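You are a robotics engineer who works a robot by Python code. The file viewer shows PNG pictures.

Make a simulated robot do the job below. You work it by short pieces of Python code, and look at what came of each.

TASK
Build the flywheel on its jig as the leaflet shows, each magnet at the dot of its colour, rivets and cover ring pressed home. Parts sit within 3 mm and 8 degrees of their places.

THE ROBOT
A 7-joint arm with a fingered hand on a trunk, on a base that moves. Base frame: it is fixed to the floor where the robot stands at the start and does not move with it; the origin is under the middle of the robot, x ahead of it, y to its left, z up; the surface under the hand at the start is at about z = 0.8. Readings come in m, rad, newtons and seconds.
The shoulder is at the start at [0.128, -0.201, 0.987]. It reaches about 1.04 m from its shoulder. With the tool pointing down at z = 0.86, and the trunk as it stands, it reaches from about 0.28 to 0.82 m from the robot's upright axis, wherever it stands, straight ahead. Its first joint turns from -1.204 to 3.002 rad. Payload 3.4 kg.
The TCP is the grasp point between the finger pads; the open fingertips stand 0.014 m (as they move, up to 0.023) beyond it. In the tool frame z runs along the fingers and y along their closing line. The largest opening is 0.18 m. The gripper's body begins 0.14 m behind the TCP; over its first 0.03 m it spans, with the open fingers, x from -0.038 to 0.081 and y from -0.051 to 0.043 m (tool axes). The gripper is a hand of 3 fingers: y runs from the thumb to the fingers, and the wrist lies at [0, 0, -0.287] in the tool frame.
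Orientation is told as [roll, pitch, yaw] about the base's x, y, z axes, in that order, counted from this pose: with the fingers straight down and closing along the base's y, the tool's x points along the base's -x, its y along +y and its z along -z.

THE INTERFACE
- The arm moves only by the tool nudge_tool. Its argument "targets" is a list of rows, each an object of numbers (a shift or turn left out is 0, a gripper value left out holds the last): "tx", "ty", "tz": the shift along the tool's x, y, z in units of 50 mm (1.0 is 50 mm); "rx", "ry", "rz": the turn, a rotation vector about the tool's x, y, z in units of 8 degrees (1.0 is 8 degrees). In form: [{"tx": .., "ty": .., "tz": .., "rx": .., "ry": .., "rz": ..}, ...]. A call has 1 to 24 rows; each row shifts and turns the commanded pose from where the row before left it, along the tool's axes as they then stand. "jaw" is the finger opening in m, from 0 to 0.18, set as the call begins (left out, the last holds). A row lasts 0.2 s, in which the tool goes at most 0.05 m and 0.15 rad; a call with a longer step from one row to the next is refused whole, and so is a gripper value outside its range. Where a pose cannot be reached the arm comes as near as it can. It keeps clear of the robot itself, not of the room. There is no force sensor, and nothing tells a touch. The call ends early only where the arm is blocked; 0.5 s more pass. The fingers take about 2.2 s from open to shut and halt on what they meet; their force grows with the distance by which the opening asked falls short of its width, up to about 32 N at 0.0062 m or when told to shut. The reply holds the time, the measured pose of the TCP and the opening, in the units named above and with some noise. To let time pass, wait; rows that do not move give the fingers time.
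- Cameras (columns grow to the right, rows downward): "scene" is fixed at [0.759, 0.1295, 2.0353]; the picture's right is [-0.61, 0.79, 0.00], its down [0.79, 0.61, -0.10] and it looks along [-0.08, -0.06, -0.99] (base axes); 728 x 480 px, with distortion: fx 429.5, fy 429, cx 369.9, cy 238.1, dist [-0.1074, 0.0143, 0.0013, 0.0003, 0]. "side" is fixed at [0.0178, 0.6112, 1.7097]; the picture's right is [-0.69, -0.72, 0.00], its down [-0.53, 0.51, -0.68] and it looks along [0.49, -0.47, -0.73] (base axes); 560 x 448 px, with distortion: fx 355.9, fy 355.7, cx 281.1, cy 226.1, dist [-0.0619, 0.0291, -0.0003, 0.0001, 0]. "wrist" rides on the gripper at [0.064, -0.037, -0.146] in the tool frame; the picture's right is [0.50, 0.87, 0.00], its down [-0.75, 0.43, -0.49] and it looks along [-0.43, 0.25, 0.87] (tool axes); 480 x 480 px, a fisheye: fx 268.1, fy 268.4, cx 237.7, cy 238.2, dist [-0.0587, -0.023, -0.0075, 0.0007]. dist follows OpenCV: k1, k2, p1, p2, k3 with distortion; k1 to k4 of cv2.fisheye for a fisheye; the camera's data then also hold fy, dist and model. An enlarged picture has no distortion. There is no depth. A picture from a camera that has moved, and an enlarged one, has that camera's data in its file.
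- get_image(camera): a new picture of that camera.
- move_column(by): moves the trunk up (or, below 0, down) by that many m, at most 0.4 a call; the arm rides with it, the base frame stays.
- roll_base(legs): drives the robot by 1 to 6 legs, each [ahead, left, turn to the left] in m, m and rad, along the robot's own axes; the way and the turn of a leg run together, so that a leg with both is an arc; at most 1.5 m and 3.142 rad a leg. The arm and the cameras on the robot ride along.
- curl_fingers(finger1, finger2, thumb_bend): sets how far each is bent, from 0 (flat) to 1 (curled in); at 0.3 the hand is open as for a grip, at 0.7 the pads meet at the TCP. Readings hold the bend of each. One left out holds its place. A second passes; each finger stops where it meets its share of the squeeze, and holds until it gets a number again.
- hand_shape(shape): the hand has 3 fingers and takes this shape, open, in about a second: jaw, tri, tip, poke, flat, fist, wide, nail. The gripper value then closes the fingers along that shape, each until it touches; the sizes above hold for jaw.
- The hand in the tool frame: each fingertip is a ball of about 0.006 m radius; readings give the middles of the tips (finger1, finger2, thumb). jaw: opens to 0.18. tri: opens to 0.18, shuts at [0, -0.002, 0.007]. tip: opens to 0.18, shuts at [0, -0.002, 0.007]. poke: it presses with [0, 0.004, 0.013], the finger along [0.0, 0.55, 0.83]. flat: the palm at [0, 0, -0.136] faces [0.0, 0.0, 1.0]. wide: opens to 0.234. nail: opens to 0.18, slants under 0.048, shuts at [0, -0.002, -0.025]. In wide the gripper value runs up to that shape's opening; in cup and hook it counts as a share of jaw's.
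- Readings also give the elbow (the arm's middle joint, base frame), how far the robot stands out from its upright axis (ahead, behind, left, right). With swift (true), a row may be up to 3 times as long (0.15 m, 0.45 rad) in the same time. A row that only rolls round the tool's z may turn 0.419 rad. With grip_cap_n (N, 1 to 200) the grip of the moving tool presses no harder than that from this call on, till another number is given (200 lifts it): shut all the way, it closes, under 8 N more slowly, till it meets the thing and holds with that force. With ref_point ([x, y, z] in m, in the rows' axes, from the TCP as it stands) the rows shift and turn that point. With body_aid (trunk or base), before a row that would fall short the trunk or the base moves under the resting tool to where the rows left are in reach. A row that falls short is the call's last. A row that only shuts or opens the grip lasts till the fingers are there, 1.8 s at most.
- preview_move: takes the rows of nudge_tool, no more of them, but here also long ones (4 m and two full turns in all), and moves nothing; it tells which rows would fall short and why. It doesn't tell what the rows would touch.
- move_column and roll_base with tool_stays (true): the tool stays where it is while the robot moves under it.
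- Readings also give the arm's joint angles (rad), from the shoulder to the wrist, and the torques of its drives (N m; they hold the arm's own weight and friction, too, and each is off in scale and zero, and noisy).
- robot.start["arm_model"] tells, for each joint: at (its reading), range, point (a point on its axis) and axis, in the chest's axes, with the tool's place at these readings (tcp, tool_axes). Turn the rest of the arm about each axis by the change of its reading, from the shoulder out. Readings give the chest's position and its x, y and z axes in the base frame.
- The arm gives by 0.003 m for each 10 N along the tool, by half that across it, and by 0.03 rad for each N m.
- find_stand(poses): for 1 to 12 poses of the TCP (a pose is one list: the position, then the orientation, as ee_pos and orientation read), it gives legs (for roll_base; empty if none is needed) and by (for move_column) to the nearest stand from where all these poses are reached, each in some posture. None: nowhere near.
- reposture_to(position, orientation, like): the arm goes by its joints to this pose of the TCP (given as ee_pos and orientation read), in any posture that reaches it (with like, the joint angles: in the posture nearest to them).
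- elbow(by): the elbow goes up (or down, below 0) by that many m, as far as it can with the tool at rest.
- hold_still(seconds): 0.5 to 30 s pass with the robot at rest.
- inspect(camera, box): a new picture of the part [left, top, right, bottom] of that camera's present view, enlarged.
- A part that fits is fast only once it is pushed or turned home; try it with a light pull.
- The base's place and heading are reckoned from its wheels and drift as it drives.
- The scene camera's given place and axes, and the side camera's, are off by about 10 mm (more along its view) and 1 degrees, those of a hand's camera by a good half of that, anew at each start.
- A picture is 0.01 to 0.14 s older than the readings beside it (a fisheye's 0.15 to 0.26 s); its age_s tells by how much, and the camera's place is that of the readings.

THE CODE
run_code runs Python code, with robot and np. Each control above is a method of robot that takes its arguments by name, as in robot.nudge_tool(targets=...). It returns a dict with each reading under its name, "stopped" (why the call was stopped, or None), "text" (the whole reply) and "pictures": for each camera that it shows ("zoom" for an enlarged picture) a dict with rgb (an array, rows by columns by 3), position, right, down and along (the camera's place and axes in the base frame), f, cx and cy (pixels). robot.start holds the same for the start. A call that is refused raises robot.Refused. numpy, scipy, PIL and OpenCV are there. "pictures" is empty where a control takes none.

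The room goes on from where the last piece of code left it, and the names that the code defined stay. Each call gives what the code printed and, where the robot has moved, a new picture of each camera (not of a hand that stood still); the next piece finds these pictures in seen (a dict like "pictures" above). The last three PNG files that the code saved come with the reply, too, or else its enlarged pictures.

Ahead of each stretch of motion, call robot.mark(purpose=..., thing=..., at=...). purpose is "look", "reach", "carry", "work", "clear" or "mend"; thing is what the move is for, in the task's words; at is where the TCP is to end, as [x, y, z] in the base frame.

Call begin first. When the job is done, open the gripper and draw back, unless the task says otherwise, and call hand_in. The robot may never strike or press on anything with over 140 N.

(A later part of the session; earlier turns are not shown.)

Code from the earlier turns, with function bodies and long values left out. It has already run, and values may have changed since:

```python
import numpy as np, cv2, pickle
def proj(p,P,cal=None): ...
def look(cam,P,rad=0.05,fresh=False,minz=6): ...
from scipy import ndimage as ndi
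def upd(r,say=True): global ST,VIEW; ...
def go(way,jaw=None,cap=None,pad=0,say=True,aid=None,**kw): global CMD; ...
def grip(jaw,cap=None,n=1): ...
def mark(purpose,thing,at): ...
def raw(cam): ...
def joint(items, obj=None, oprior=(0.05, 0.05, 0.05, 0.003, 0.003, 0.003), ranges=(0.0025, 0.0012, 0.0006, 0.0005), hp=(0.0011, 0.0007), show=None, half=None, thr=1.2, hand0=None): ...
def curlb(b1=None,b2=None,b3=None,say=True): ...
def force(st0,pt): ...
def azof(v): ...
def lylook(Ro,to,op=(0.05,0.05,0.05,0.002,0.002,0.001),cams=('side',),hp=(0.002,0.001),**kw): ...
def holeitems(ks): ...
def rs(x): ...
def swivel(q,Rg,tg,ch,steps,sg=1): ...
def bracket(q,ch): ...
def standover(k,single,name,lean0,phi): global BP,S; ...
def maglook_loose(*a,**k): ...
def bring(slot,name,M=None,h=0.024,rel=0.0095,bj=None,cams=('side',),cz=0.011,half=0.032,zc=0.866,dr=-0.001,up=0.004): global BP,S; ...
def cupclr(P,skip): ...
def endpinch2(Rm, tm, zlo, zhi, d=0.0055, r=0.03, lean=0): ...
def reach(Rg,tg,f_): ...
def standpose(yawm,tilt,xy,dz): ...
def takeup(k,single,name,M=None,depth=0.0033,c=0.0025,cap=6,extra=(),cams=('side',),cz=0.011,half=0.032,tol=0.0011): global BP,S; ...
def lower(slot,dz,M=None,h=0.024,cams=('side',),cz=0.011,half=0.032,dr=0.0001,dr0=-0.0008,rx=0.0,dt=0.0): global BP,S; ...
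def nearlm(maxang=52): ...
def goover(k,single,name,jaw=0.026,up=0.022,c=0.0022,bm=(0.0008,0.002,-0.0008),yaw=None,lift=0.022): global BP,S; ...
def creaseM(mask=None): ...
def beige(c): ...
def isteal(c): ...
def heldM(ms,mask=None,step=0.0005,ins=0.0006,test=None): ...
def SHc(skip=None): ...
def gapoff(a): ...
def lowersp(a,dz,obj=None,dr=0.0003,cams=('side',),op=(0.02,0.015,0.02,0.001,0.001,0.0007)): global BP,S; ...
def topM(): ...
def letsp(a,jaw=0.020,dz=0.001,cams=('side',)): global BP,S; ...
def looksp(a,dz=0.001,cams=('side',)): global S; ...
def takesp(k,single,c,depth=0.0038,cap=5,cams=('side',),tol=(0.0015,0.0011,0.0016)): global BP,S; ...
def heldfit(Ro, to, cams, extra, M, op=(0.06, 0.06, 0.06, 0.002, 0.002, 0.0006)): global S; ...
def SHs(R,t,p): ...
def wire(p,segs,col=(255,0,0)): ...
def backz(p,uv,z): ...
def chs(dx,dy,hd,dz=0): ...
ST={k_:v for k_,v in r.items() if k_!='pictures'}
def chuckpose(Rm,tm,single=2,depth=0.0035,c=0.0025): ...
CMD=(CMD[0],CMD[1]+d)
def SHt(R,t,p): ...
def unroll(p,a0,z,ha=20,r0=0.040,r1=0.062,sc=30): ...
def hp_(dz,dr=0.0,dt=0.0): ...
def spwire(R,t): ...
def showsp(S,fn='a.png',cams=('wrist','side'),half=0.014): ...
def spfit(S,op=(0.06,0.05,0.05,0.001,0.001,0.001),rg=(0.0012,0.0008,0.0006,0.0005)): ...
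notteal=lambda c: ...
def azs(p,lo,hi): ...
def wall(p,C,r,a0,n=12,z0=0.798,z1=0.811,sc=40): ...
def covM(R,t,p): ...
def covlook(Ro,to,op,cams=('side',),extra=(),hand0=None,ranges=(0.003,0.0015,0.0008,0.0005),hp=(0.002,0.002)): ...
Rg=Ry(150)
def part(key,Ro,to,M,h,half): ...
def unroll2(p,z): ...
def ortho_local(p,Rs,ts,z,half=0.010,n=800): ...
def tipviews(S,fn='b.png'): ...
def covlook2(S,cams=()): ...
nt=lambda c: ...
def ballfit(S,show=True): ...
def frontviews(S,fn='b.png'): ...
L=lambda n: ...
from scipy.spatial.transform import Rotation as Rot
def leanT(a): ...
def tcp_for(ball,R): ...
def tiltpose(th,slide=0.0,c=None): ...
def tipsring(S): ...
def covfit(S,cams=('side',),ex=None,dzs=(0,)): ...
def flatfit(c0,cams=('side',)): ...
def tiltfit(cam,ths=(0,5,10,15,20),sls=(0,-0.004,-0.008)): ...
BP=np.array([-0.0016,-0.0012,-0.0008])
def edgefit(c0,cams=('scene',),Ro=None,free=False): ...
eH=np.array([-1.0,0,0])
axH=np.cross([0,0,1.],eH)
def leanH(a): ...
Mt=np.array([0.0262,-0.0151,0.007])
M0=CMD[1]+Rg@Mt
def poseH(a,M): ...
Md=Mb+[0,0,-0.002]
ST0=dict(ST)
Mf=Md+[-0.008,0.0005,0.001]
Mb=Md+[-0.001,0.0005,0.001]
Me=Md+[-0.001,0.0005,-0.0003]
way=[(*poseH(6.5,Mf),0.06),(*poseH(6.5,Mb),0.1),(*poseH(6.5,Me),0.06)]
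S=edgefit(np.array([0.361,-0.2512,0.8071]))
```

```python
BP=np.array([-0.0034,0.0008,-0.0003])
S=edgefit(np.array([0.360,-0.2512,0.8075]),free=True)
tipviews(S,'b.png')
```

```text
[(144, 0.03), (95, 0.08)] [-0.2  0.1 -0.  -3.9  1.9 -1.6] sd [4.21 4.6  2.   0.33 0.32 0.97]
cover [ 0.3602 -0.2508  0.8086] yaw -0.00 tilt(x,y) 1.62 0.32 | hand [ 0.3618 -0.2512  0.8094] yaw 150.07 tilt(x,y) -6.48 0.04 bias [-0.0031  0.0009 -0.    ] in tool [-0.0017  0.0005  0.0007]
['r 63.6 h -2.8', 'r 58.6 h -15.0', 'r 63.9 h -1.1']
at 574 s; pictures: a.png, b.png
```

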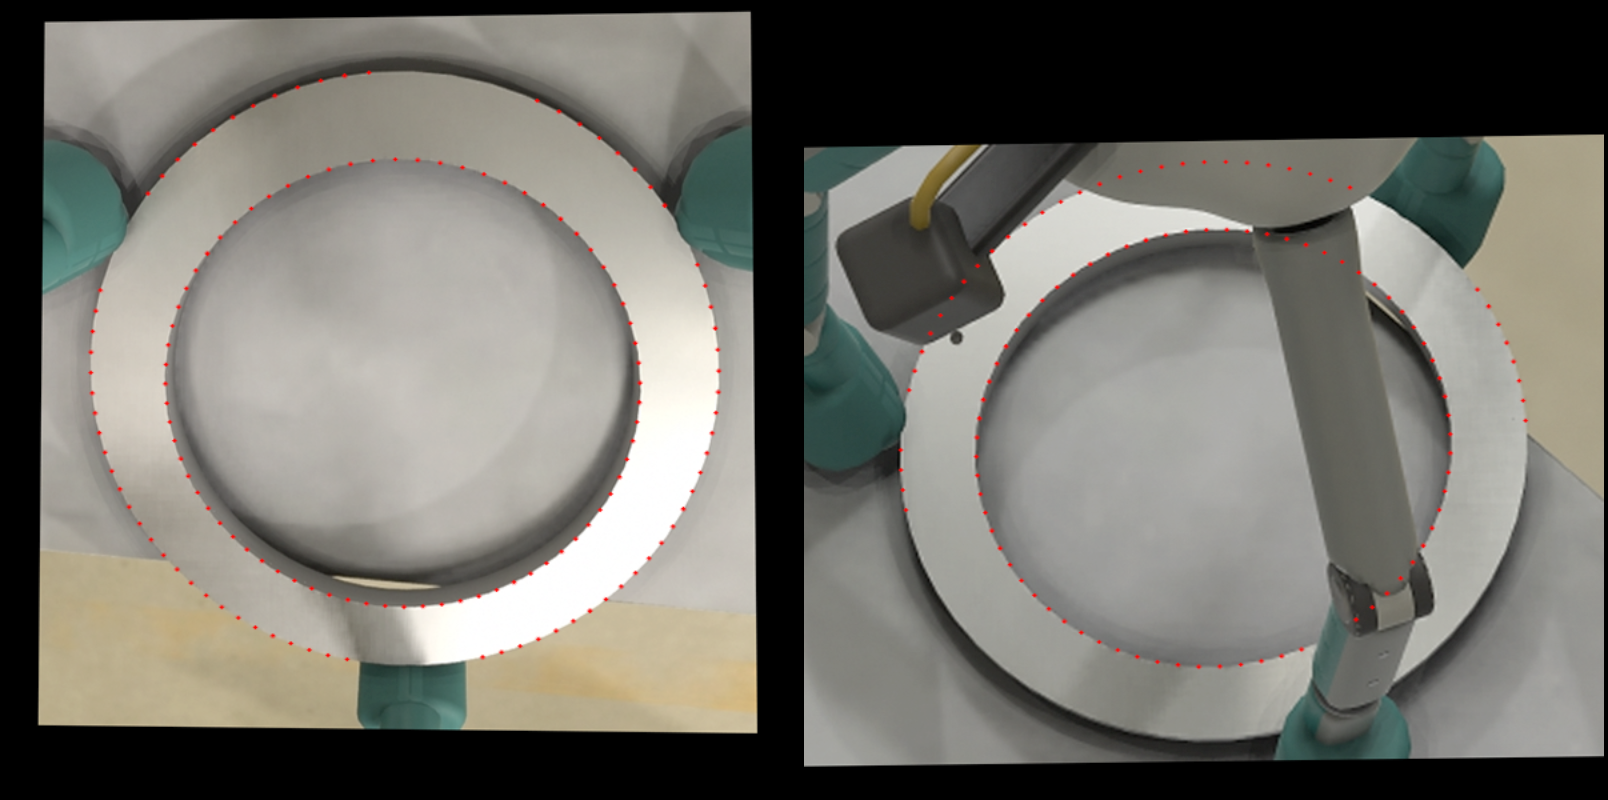

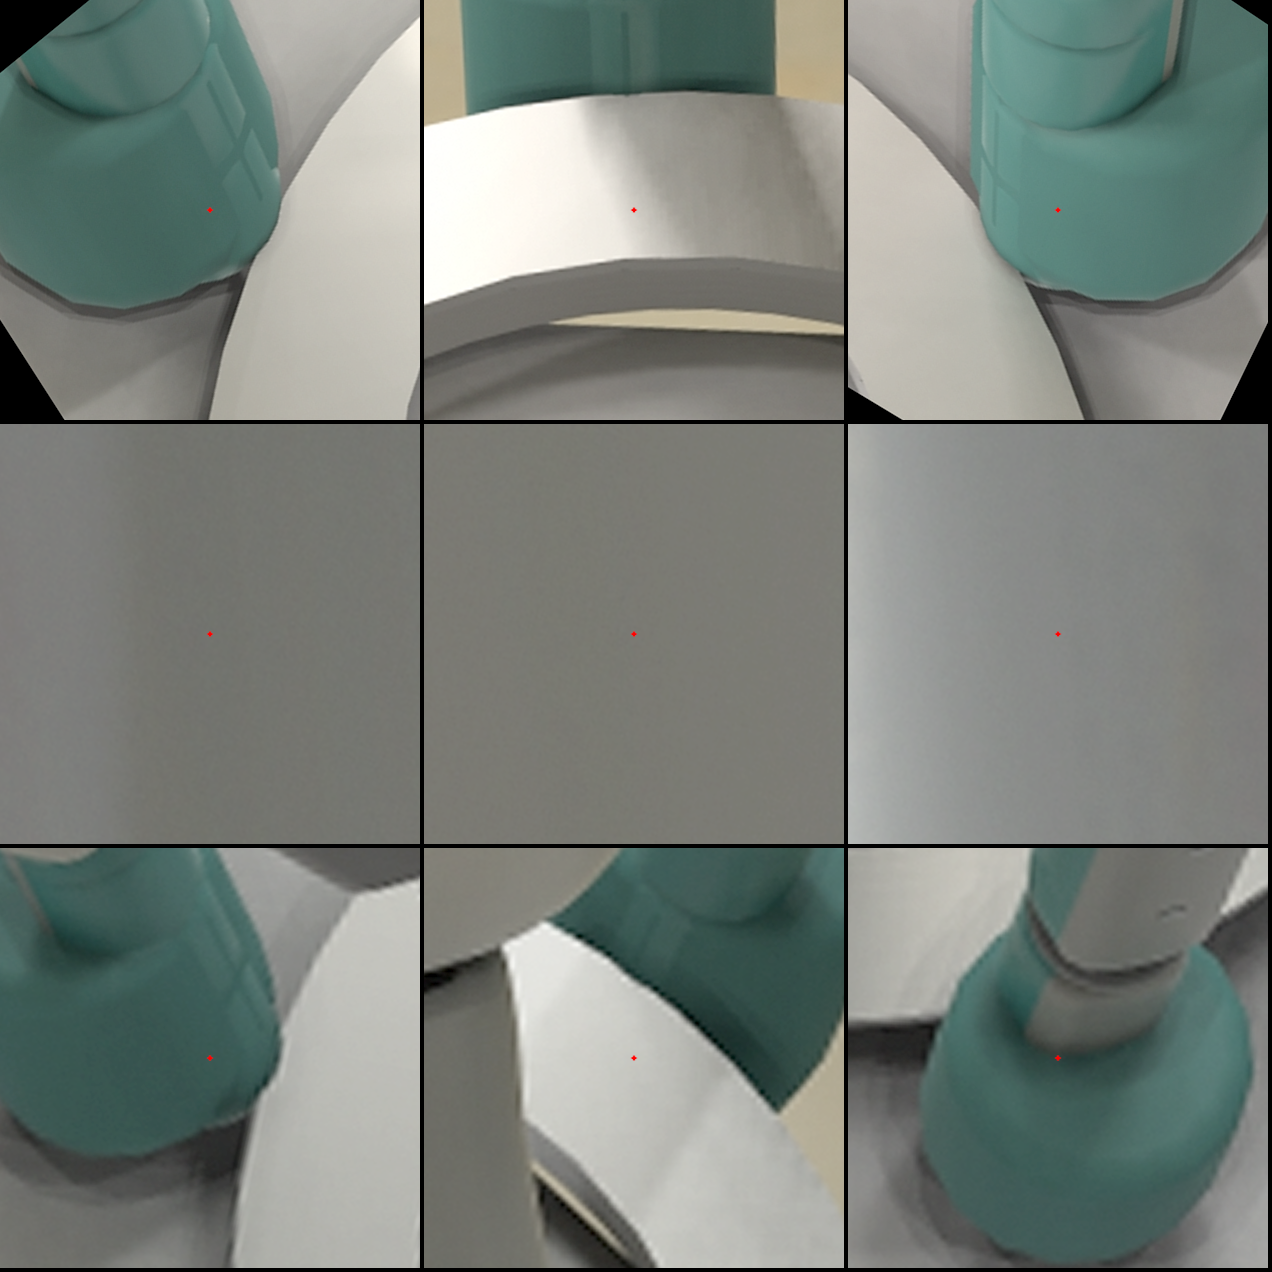

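```python
Mt=np.array([0.0271,-0.0156,0.007]); M1=CMD[1]+CMD[0]@Mt
way=[(*poseH(a,M1+[0,0,-0.0005*(6.5-a)/18.5]),0.3) for a in (2,-2.5,-7,-12)]
mark('mend','cover ring',list(np.round(way[-1][0]+BP,4)))
go(way,rnd=0.001,pad=3)
def ringpose(th,c):
    piv=c-eH*0.0464+[0,0,-0.0068]; L=leanH(-th); return L,piv+L@(c-piv)
Ro,to=ringpose(18,np.array([0.359,-0.2508,0.8071]))
S=edgefit(to,Ro=Ro,free=True)
print(force(ST0,Mt))
tipviews(S,'b.png')
```

```text
t=576.6 pos [ 0.3689 -0.2521  0.8213] yaw 150.04 | err mm [1.3 0.  2.4] mrad [-2.  -1.2  0.8] w 0.1107 stop None
   q [0.984, 2.15, -1.829, 1.491, -1.182, 1.031, -1.518] tips [[53.8, 30.9, 7.9], [-53.4, 31.0, 7.2], [0.0, -62.1, 7.2]] bend [0.45, 0.45, 0.45]
[(136, 0.04), (93, 0.13)] [-0.4 -0.1  0.1 -4.   1.6 -1.6] sd [4.63 5.09 2.   0.32 0.32 0.95]
cover [ 0.3637 -0.2517  0.8201] yaw -0.42 tilt(x,y) 17.85 2.52 | hand [ 0.3651 -0.2511  0.8188] yaw 150.05 tilt(x,y) 11.76 0.10 bias [-0.0026  0.001  -0.0001] in tool [-0.0011  0.0014 -0.001 ]
['r 62.5 h -7.5', 'r 58.8 h -14.8', 'r 64.0 h -2.3']
(array([ 0.6151,  1.0848, -4.5504]), array([ 4.7,  3.7, -1.8, -1.1, -0.2,  0.3, -0. ]))
at 577 s; pictures: scene, wrist, side, a.png, b.png
```

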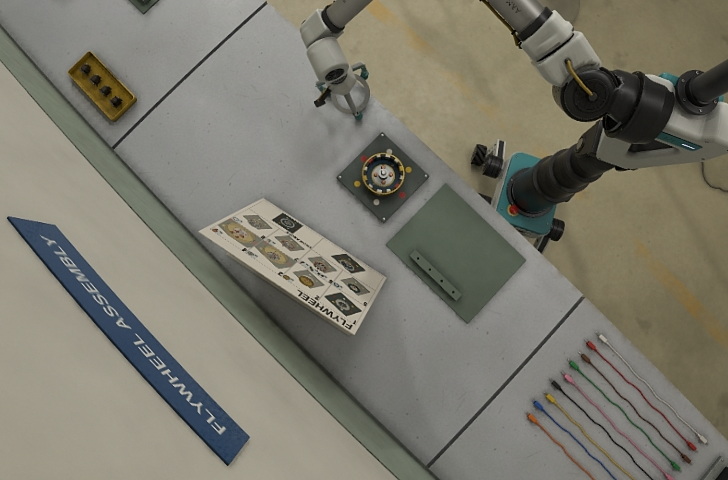

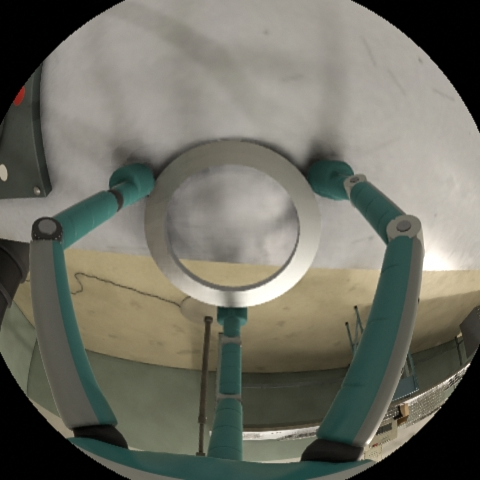

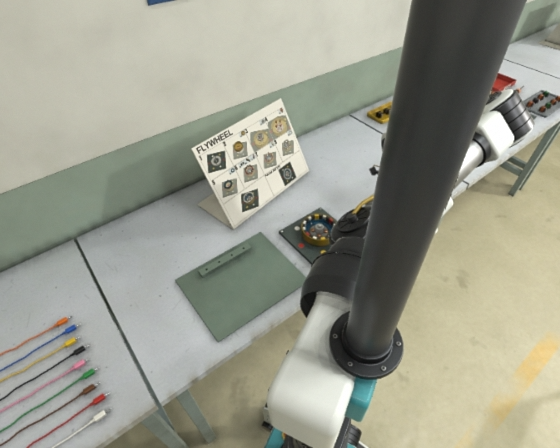

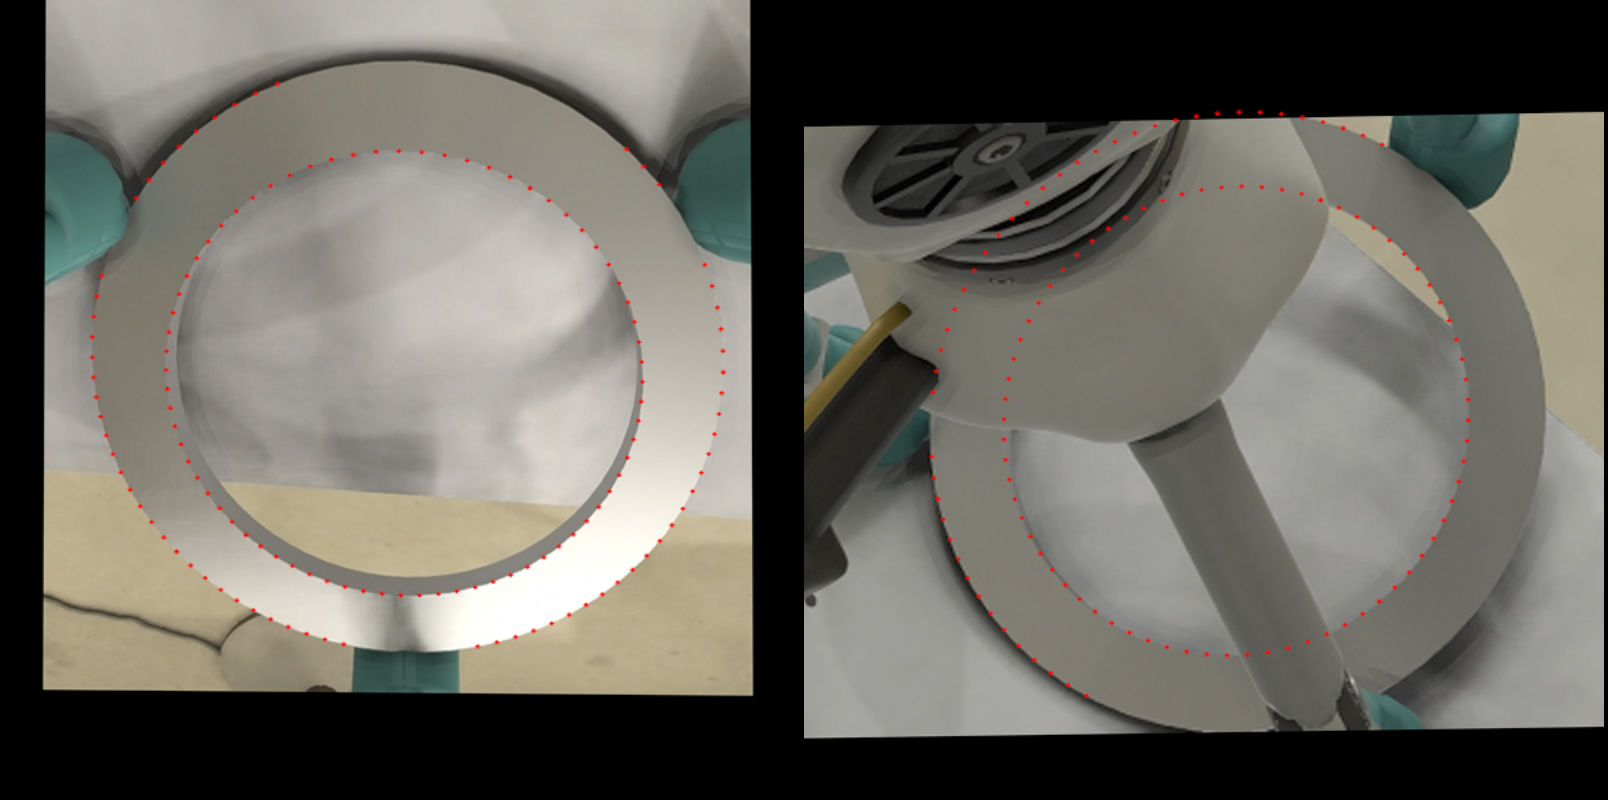

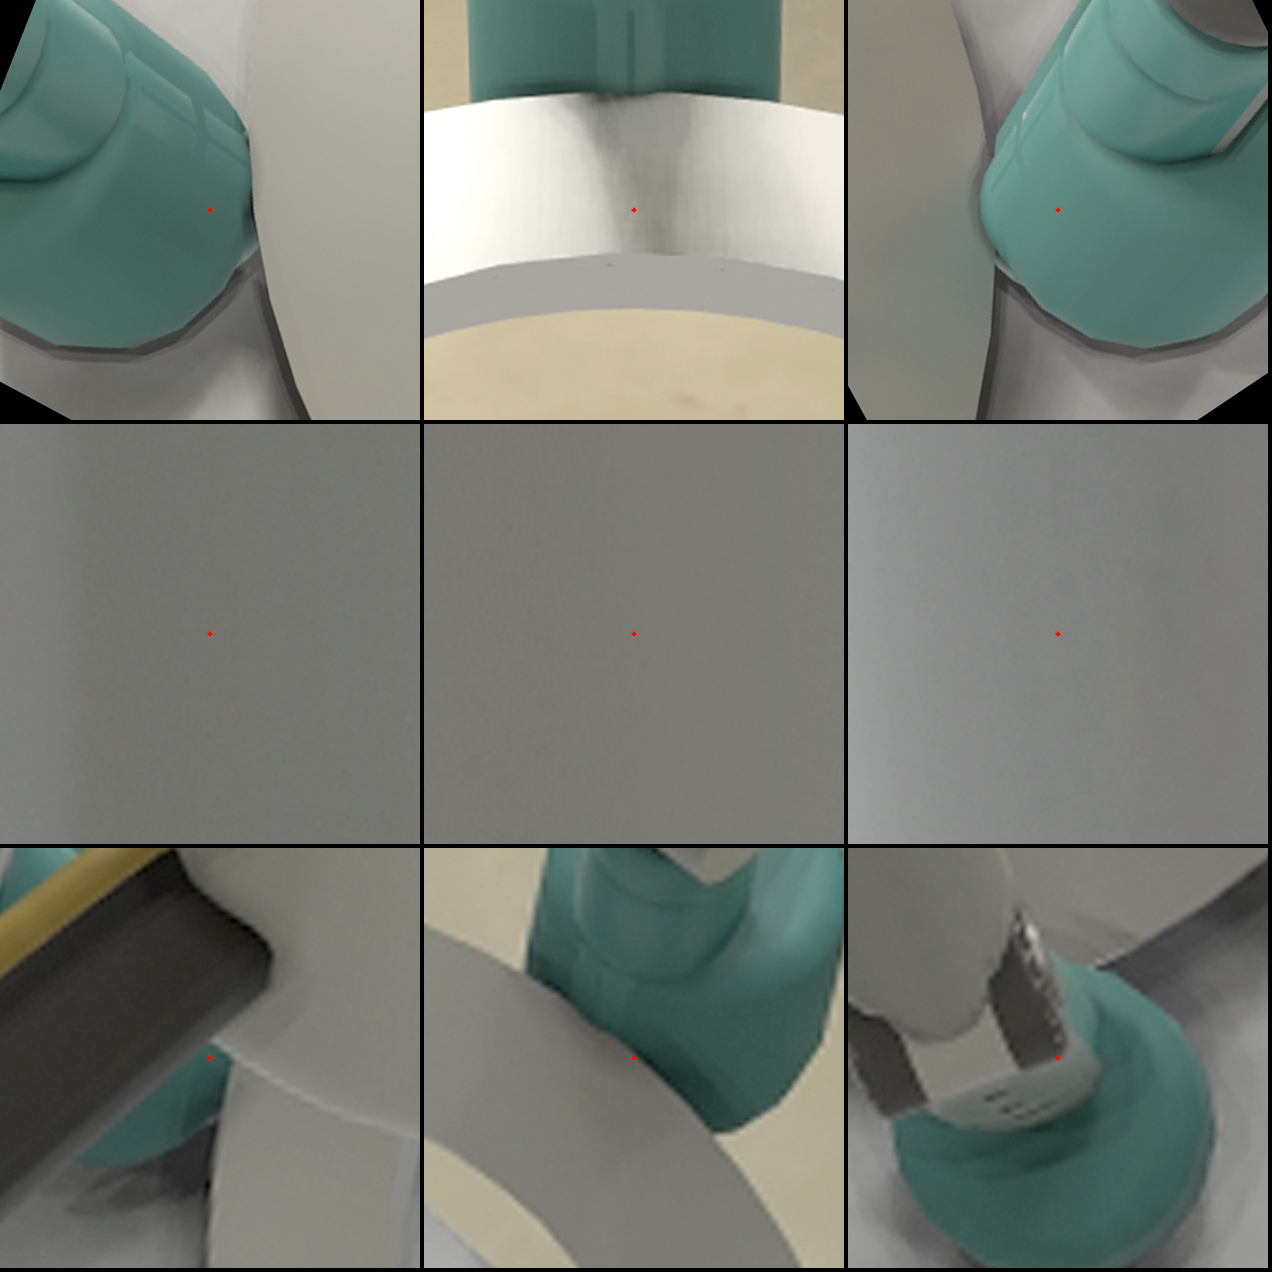

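```python
M2=CMD[1]+CMD[0]@Mt
way=[(*poseH(a,M2),0.25) for a in (-15.5,-19)]
go(way,rnd=0.001,pad=3)
L=leanH(-6.5); Ro=L@S['obj'][0]; piv=np.array([0.4165,-0.2508,0.8003]); to=piv+L@(S['obj'][1]-piv)
S=edgefit(to,Ro=Ro,free=True,cams=())
print(force(ST0,Mt))
tipviews(S,'b.png')
```

```text
t=578.1 pos [ 0.3709 -0.2517  0.8237] yaw 150.07 | err mm [1.4 0.4 1.4] mrad [-2.9 -3.9  1.7] w 0.1108 stop None
   q [0.916, 2.07, -1.765, 1.421, -1.196, 1.152, -1.484] tips [[53.4, 31.2, 7.0], [-53.4, 31.0, 7.2], [0.0, -62.1, 7.2]] bend [0.46, 0.46, 0.45]
[(133, 0.05)] [ 0.   0.  -0.  -5.   1.2 -1.2] sd [5.4  5.23 2.   0.89 0.89 1.42]
cover [ 0.3656 -0.2524  0.8244] yaw -0.62 tilt(x,y) 23.17 3.90 | hand [ 0.3663 -0.2519  0.8224] yaw 150.06 tilt(x,y) 18.40 0.20 bias [-0.0032  0.0002  0.0001] in tool [-0.0009  0.0011 -0.0017]
['r 62.0 h -9.2', 'r 59.4 h -14.3', 'r 63.8 h -2.4']
(array([ 0.0669,  1.2125, -8.3851]), array([ 6.3,  5.4, -1.9, -1.1, -0.6,  0. ,  0. ]))
at 578 s; pictures: scene, wrist, side, a.png, b.png
```

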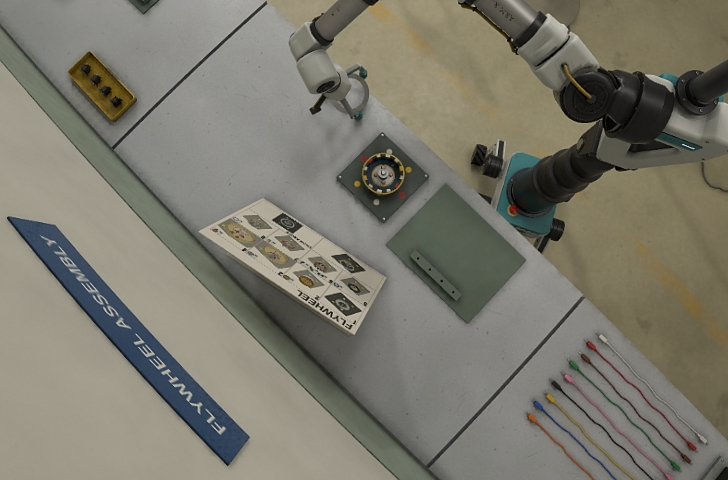

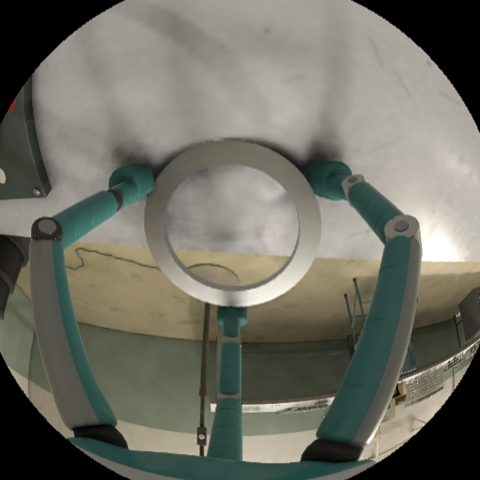

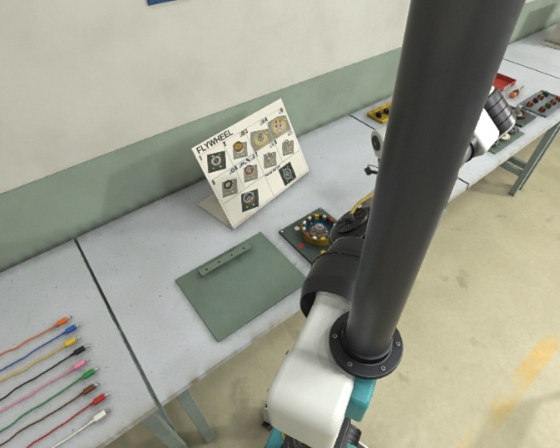

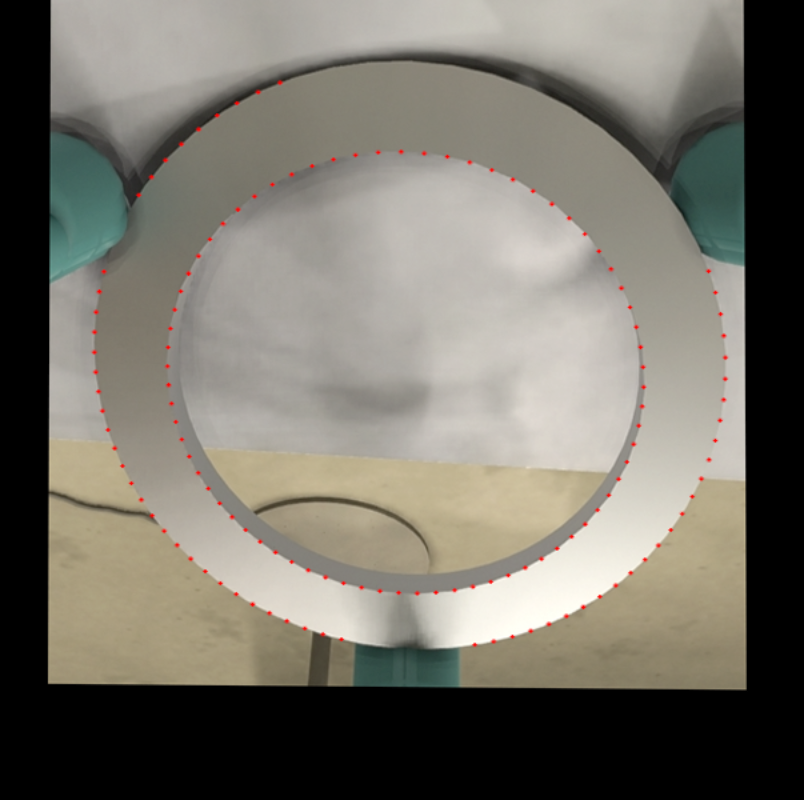

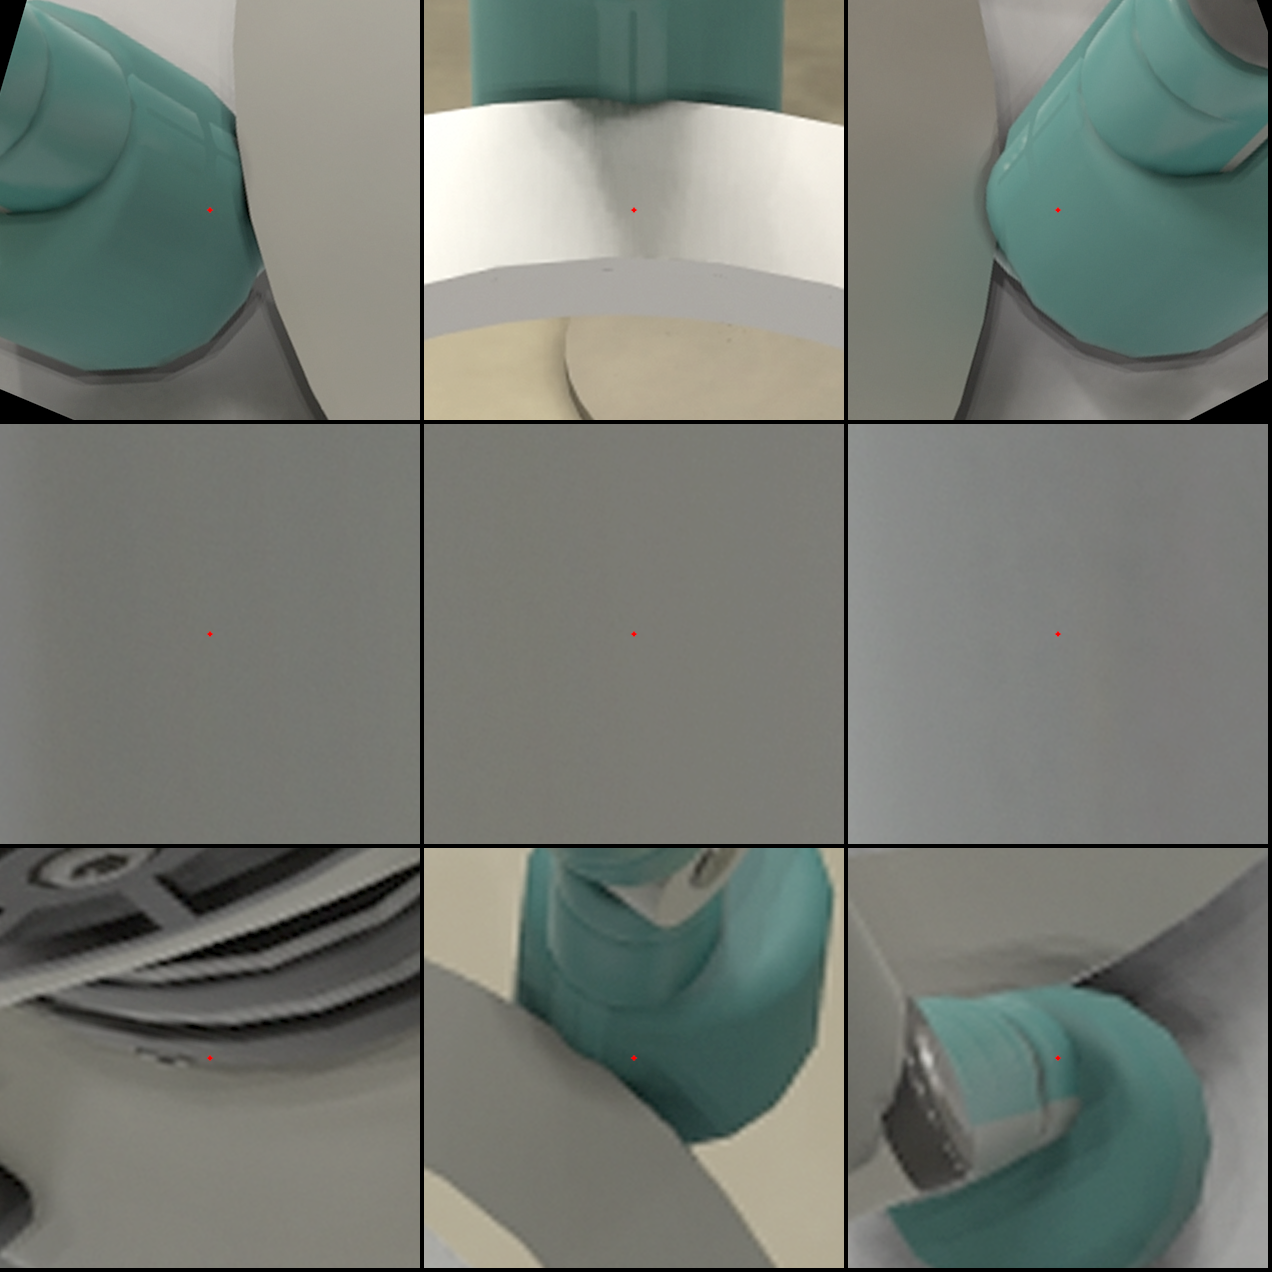

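```python
curlb(0.439,0.4513,0.447)
upd(robot.hold_still(seconds=0.5))
S=edgefit(S['obj'][1]+[0,0,-0.001],Ro=S['obj'][0],free=True,cams=())
tipviews(S,'b.png')
```

```text
t=579.6 pos [ 0.3706 -0.2523  0.8252] yaw 149.85 | err mm [ 1.1 -0.2  2.9] mrad [-7.5 -5.8 -1.4] w 0.093 stop None
   q [0.915, 2.07, -1.761, 1.421, -1.199, 1.152, -1.48] tips [[55.3, 30.4, 7.8], [-54.8, 31.8, 7.2], [0.1, -62.4, 8.6]] bend [0.45, 0.45, 0.45]
t=580.1 pos [ 0.3715 -0.2516  0.8253] yaw 149.83 | err mm [2.  0.5 3. ] mrad [-5.8 -6.8 -2. ] w 0.1025 stop None
   q [0.915, 2.07, -1.761, 1.422, -1.197, 1.152, -1.48] tips [[57.8, 33.3, 7.3], [-54.8, 31.8, 7.2], [0.1, -69.4, 6.6]] bend [0.43, 0.45, 0.43]
[(101, 0.21)] [ 0.   0.1 -0.  -4.   2.3 -2.2] sd [7.06 7.38 2.   0.89 0.89 1.42]
cover [ 0.3675 -0.2503  0.8217] yaw -0.69 tilt(x,y) 22.64 4.09 | hand [ 0.3676 -0.2509  0.8225] yaw 149.87 tilt(x,y) 18.34 0.29 bias [-0.0019  0.0012  0.0001] in tool [-0.0001 -0.0006  0.0008]
['r 67.0 h -7.7', 'r 62.8 h -11.6', 'r 69.1 h 1.0']
at 580 s; pictures: scene, wrist, side, a.png, b.png
```

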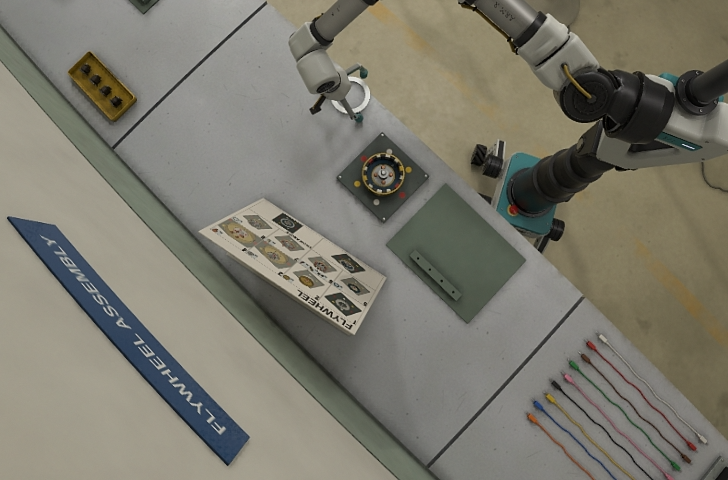

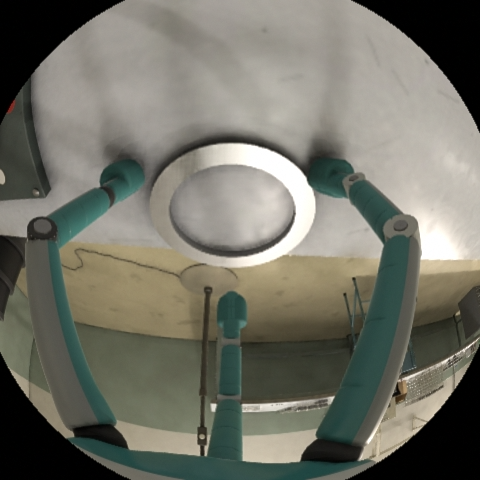

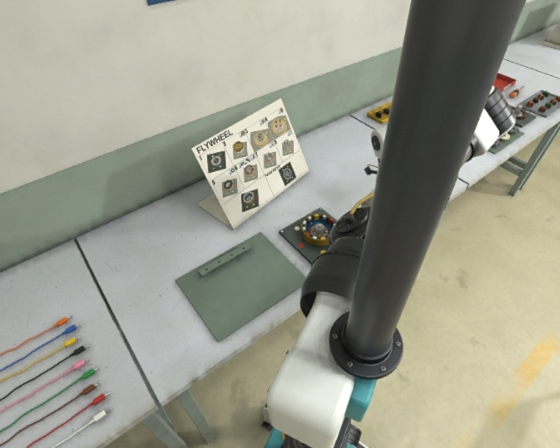

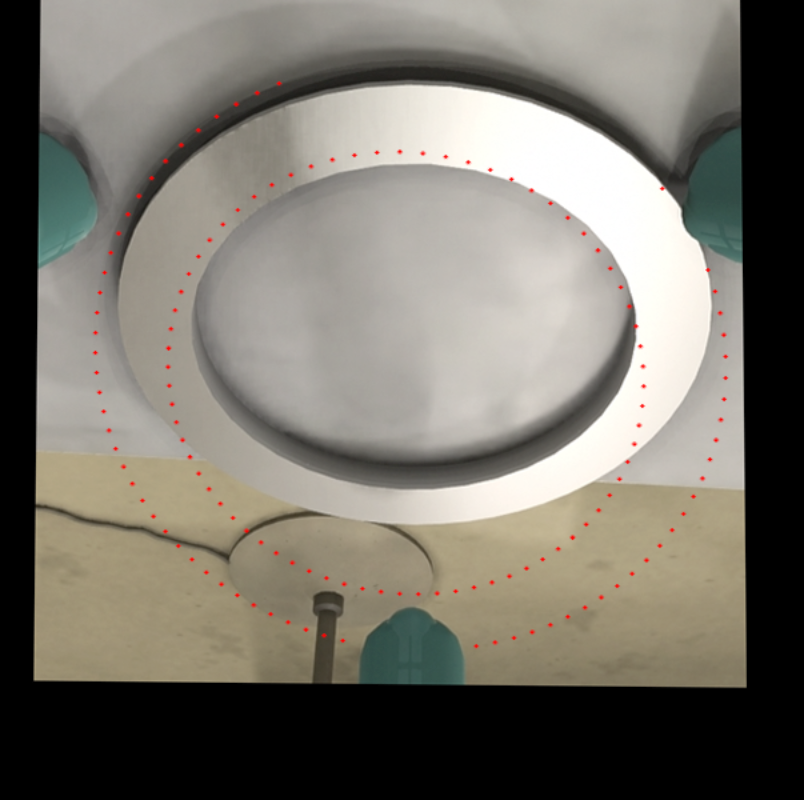

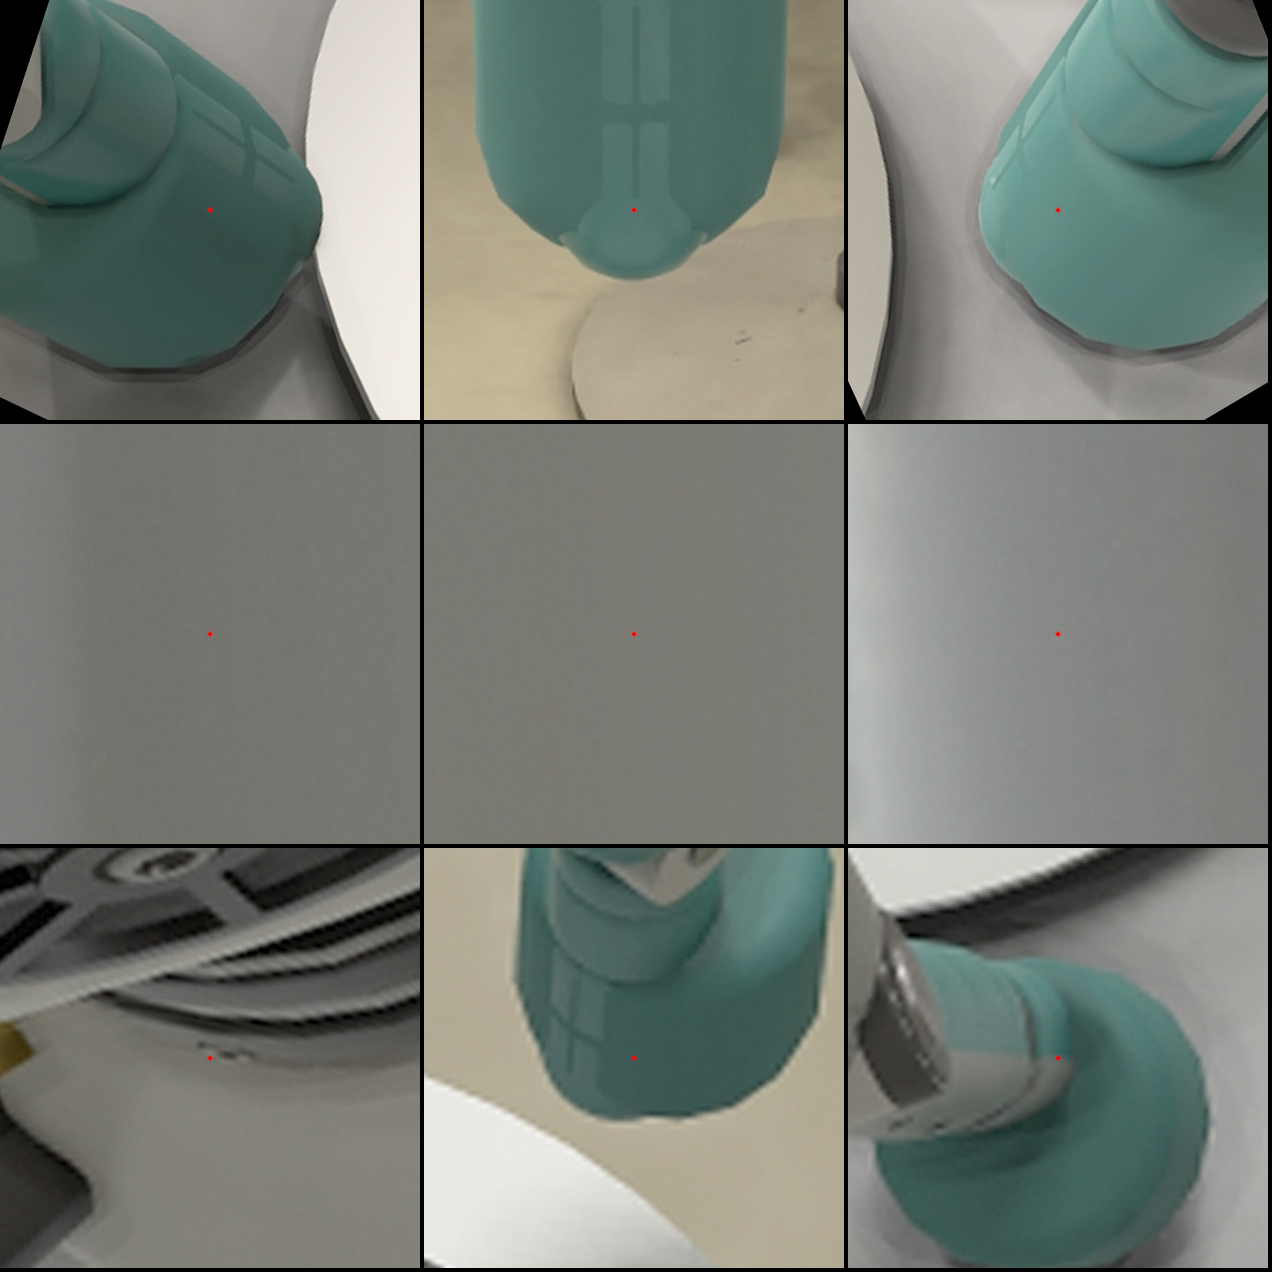

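```python
S=edgefit(np.array([0.361,-0.2555,0.8071]))
def edgedist(S):
    p=look('wrist',np.array([0.317,-0.25,0.8003]),0.085); p['adj']=S['adj']; out=[]
    for y in (-0.195,-0.205,-0.30,-0.31):
        g=np.linspace(0.295,0.335,401); P=np.c_[g,np.full_like(g,y),np.full_like(g,0.8003)]; uv=proj(p,P).astype(np.float32)
        v=cv2.remap(p['rgb'].astype(np.float32),uv[None,:,0],uv[None,:,1],cv2.INTER_LINEAR)[0]; d=ndi.gaussian_filter1d(v[:,2]-v[:,0],4,order=1)
        out.append(g[d.argmax()]-0.103*y)
    c=S['obj'][1]; print('edge x0',np.round(out,4),'ring inside %.1f'%((c[0]-np.median(out)-0.103*c[1])*994.7))
edgedist(S)
```

```text
[(130, 0.04), (97, 0.08)] [-0.4  0.5  0.  -4.8  1.1 -0.6] sd [2.87 2.79 0.01 0.28 0.25 0.75]
cover [ 0.3616 -0.2536  0.8071] yaw -0.00 tilt(x,y) 0.09 -0.14 | hand [ 0.3668 -0.2521  0.8241] yaw 149.87 tilt(x,y) 18.36 0.32 bias [-0.0027  0.      0.0018] in tool [0.0011 0.001  0.0178]
['r 66.1 h -0.0', 'r 57.1 h 30.4', 'r 71.3 h -0.8']
edge x0 [0.3413 0.3375 0.3417 0.3417] ring inside 45.9
at 580 s; pictures: a.png
```

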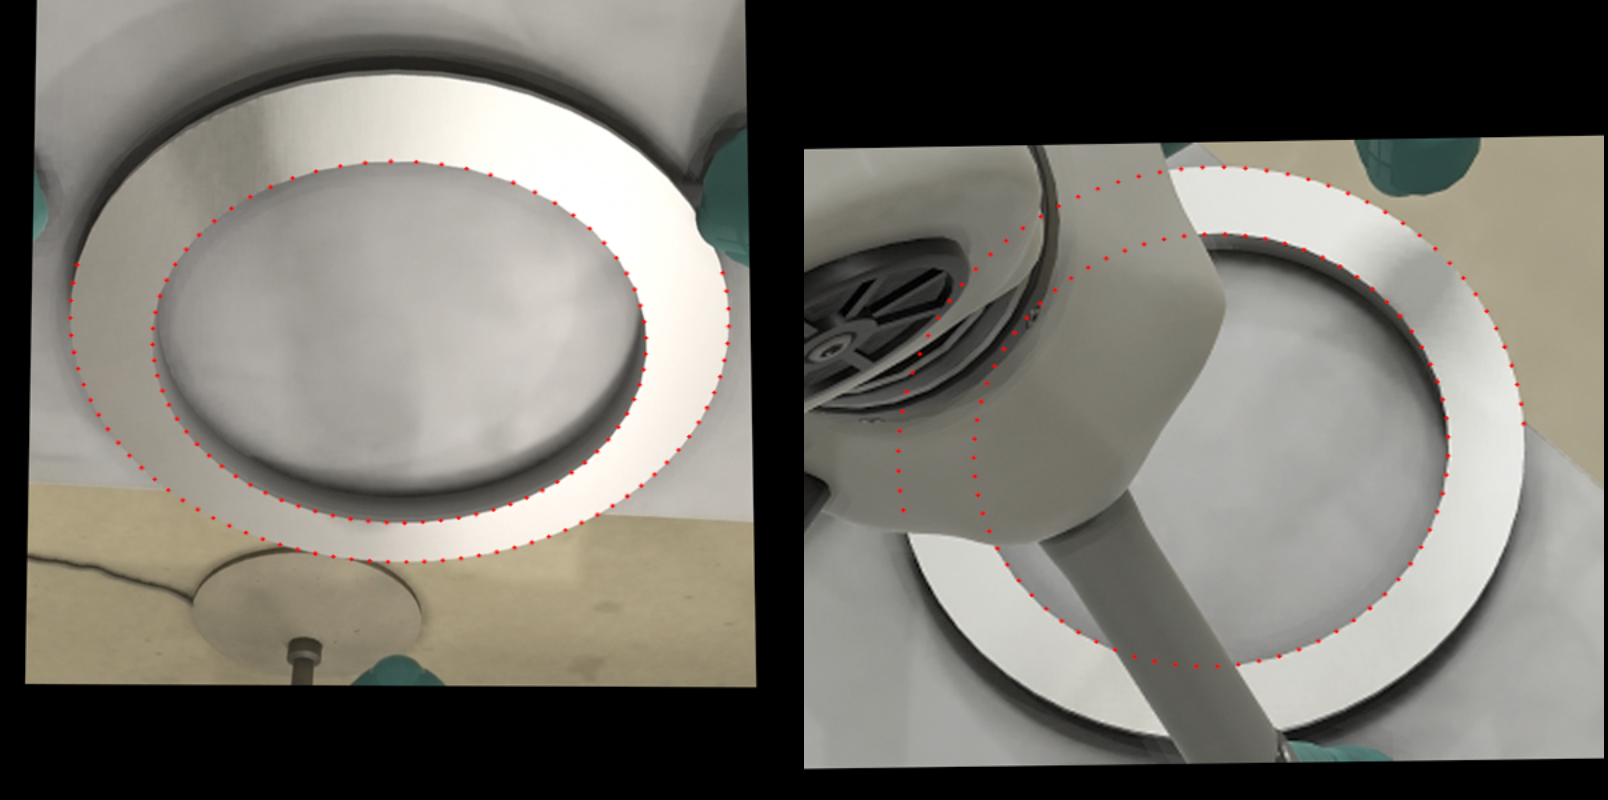

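```python
C2=np.array([0.3616,-0.2536,0.8071]); BP=np.array([-0.003,0.0005,-0.0003])
Mt=np.array([0.0273,-0.01575,0.007]); Mn=CMD[1]+CMD[0]@Mt
MA=np.array([C2[0]+0.0335-BP[0],C2[1]-BP[1],0.8078]); print(Mn,MA)
way=[(*poseH(-18,Mn+[0,0,0.005]),0.3),(*poseH(-8,MA+[-0.002,0,0.002]),0.4),(*poseH(0,MA+[-0.002,0,0.0012]),0.4),(*poseH(8,MA),0.35)]
mark('mend','cover ring',list(np.round(way[-1][0]+BP,4)))
go(way,jaw=0.125,cap=8,rnd=0.002,pad=0)
grip(0.1145,None,4)
S=edgefit(C2); edgedist(S); tipviews(S,'b.png')
```

```text
[ 0.397  -0.2521  0.8054] [ 0.3981 -0.2541  0.8078]
t=582.8 pos [ 0.3667 -0.2553  0.8116] yaw 150.18 | err mm [ 0.8 -1.2  1.3] mrad [-4.8 -2.   2.9] w 0.1247 stop None
   q [1.234, 2.379, -2.014, 1.609, -1.145, 0.754, -1.717] tips [[59.4, 33.3, 6.9], [-60.0, 33.9, 7.0], [-0.1, -68.5, 6.6]] bend [0.42, 0.42, 0.42]
t=583.9 pos [ 0.3664 -0.2553  0.8115] yaw 150.18 | err mm [ 0.5 -1.2  1.2] mrad [-4.8 -2.   2.9] w 0.1147 stop None
   q [1.234, 2.379, -2.016, 1.609, -1.145, 0.754, -1.717] tips [[54.5, 31.7, 6.3], [-54.7, 32.6, 6.8], [-0.2, -64.0, 7.3]] bend [0.44, 0.45, 0.44]
[(149, 0.04), (97, 0.09)] [-0.2  0.1 -0.  -2.8  1.2 -0.9] sd [3.93 4.21 0.01 0.26 0.25 0.74]
cover [ 0.3621 -0.2534  0.8075] yaw -0.00 tilt(x,y) 0.18 0.10 | hand [ 0.3634 -0.2539  0.8098] yaw 150.13 tilt(x,y) -8.12 0.27 bias [-0.0025  0.0002 -0.0006] in tool [-0.0016  0.0004  0.002 ]
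['r 64.4 h 0.7', 'r 60.8 h -13.7', 'r 64.6 h -0.6']
edge x0 [0.341  0.341  0.3412 0.3413] ring inside 46.8
at 584 s; pictures: scene, wrist, side, a.png, b.png
```

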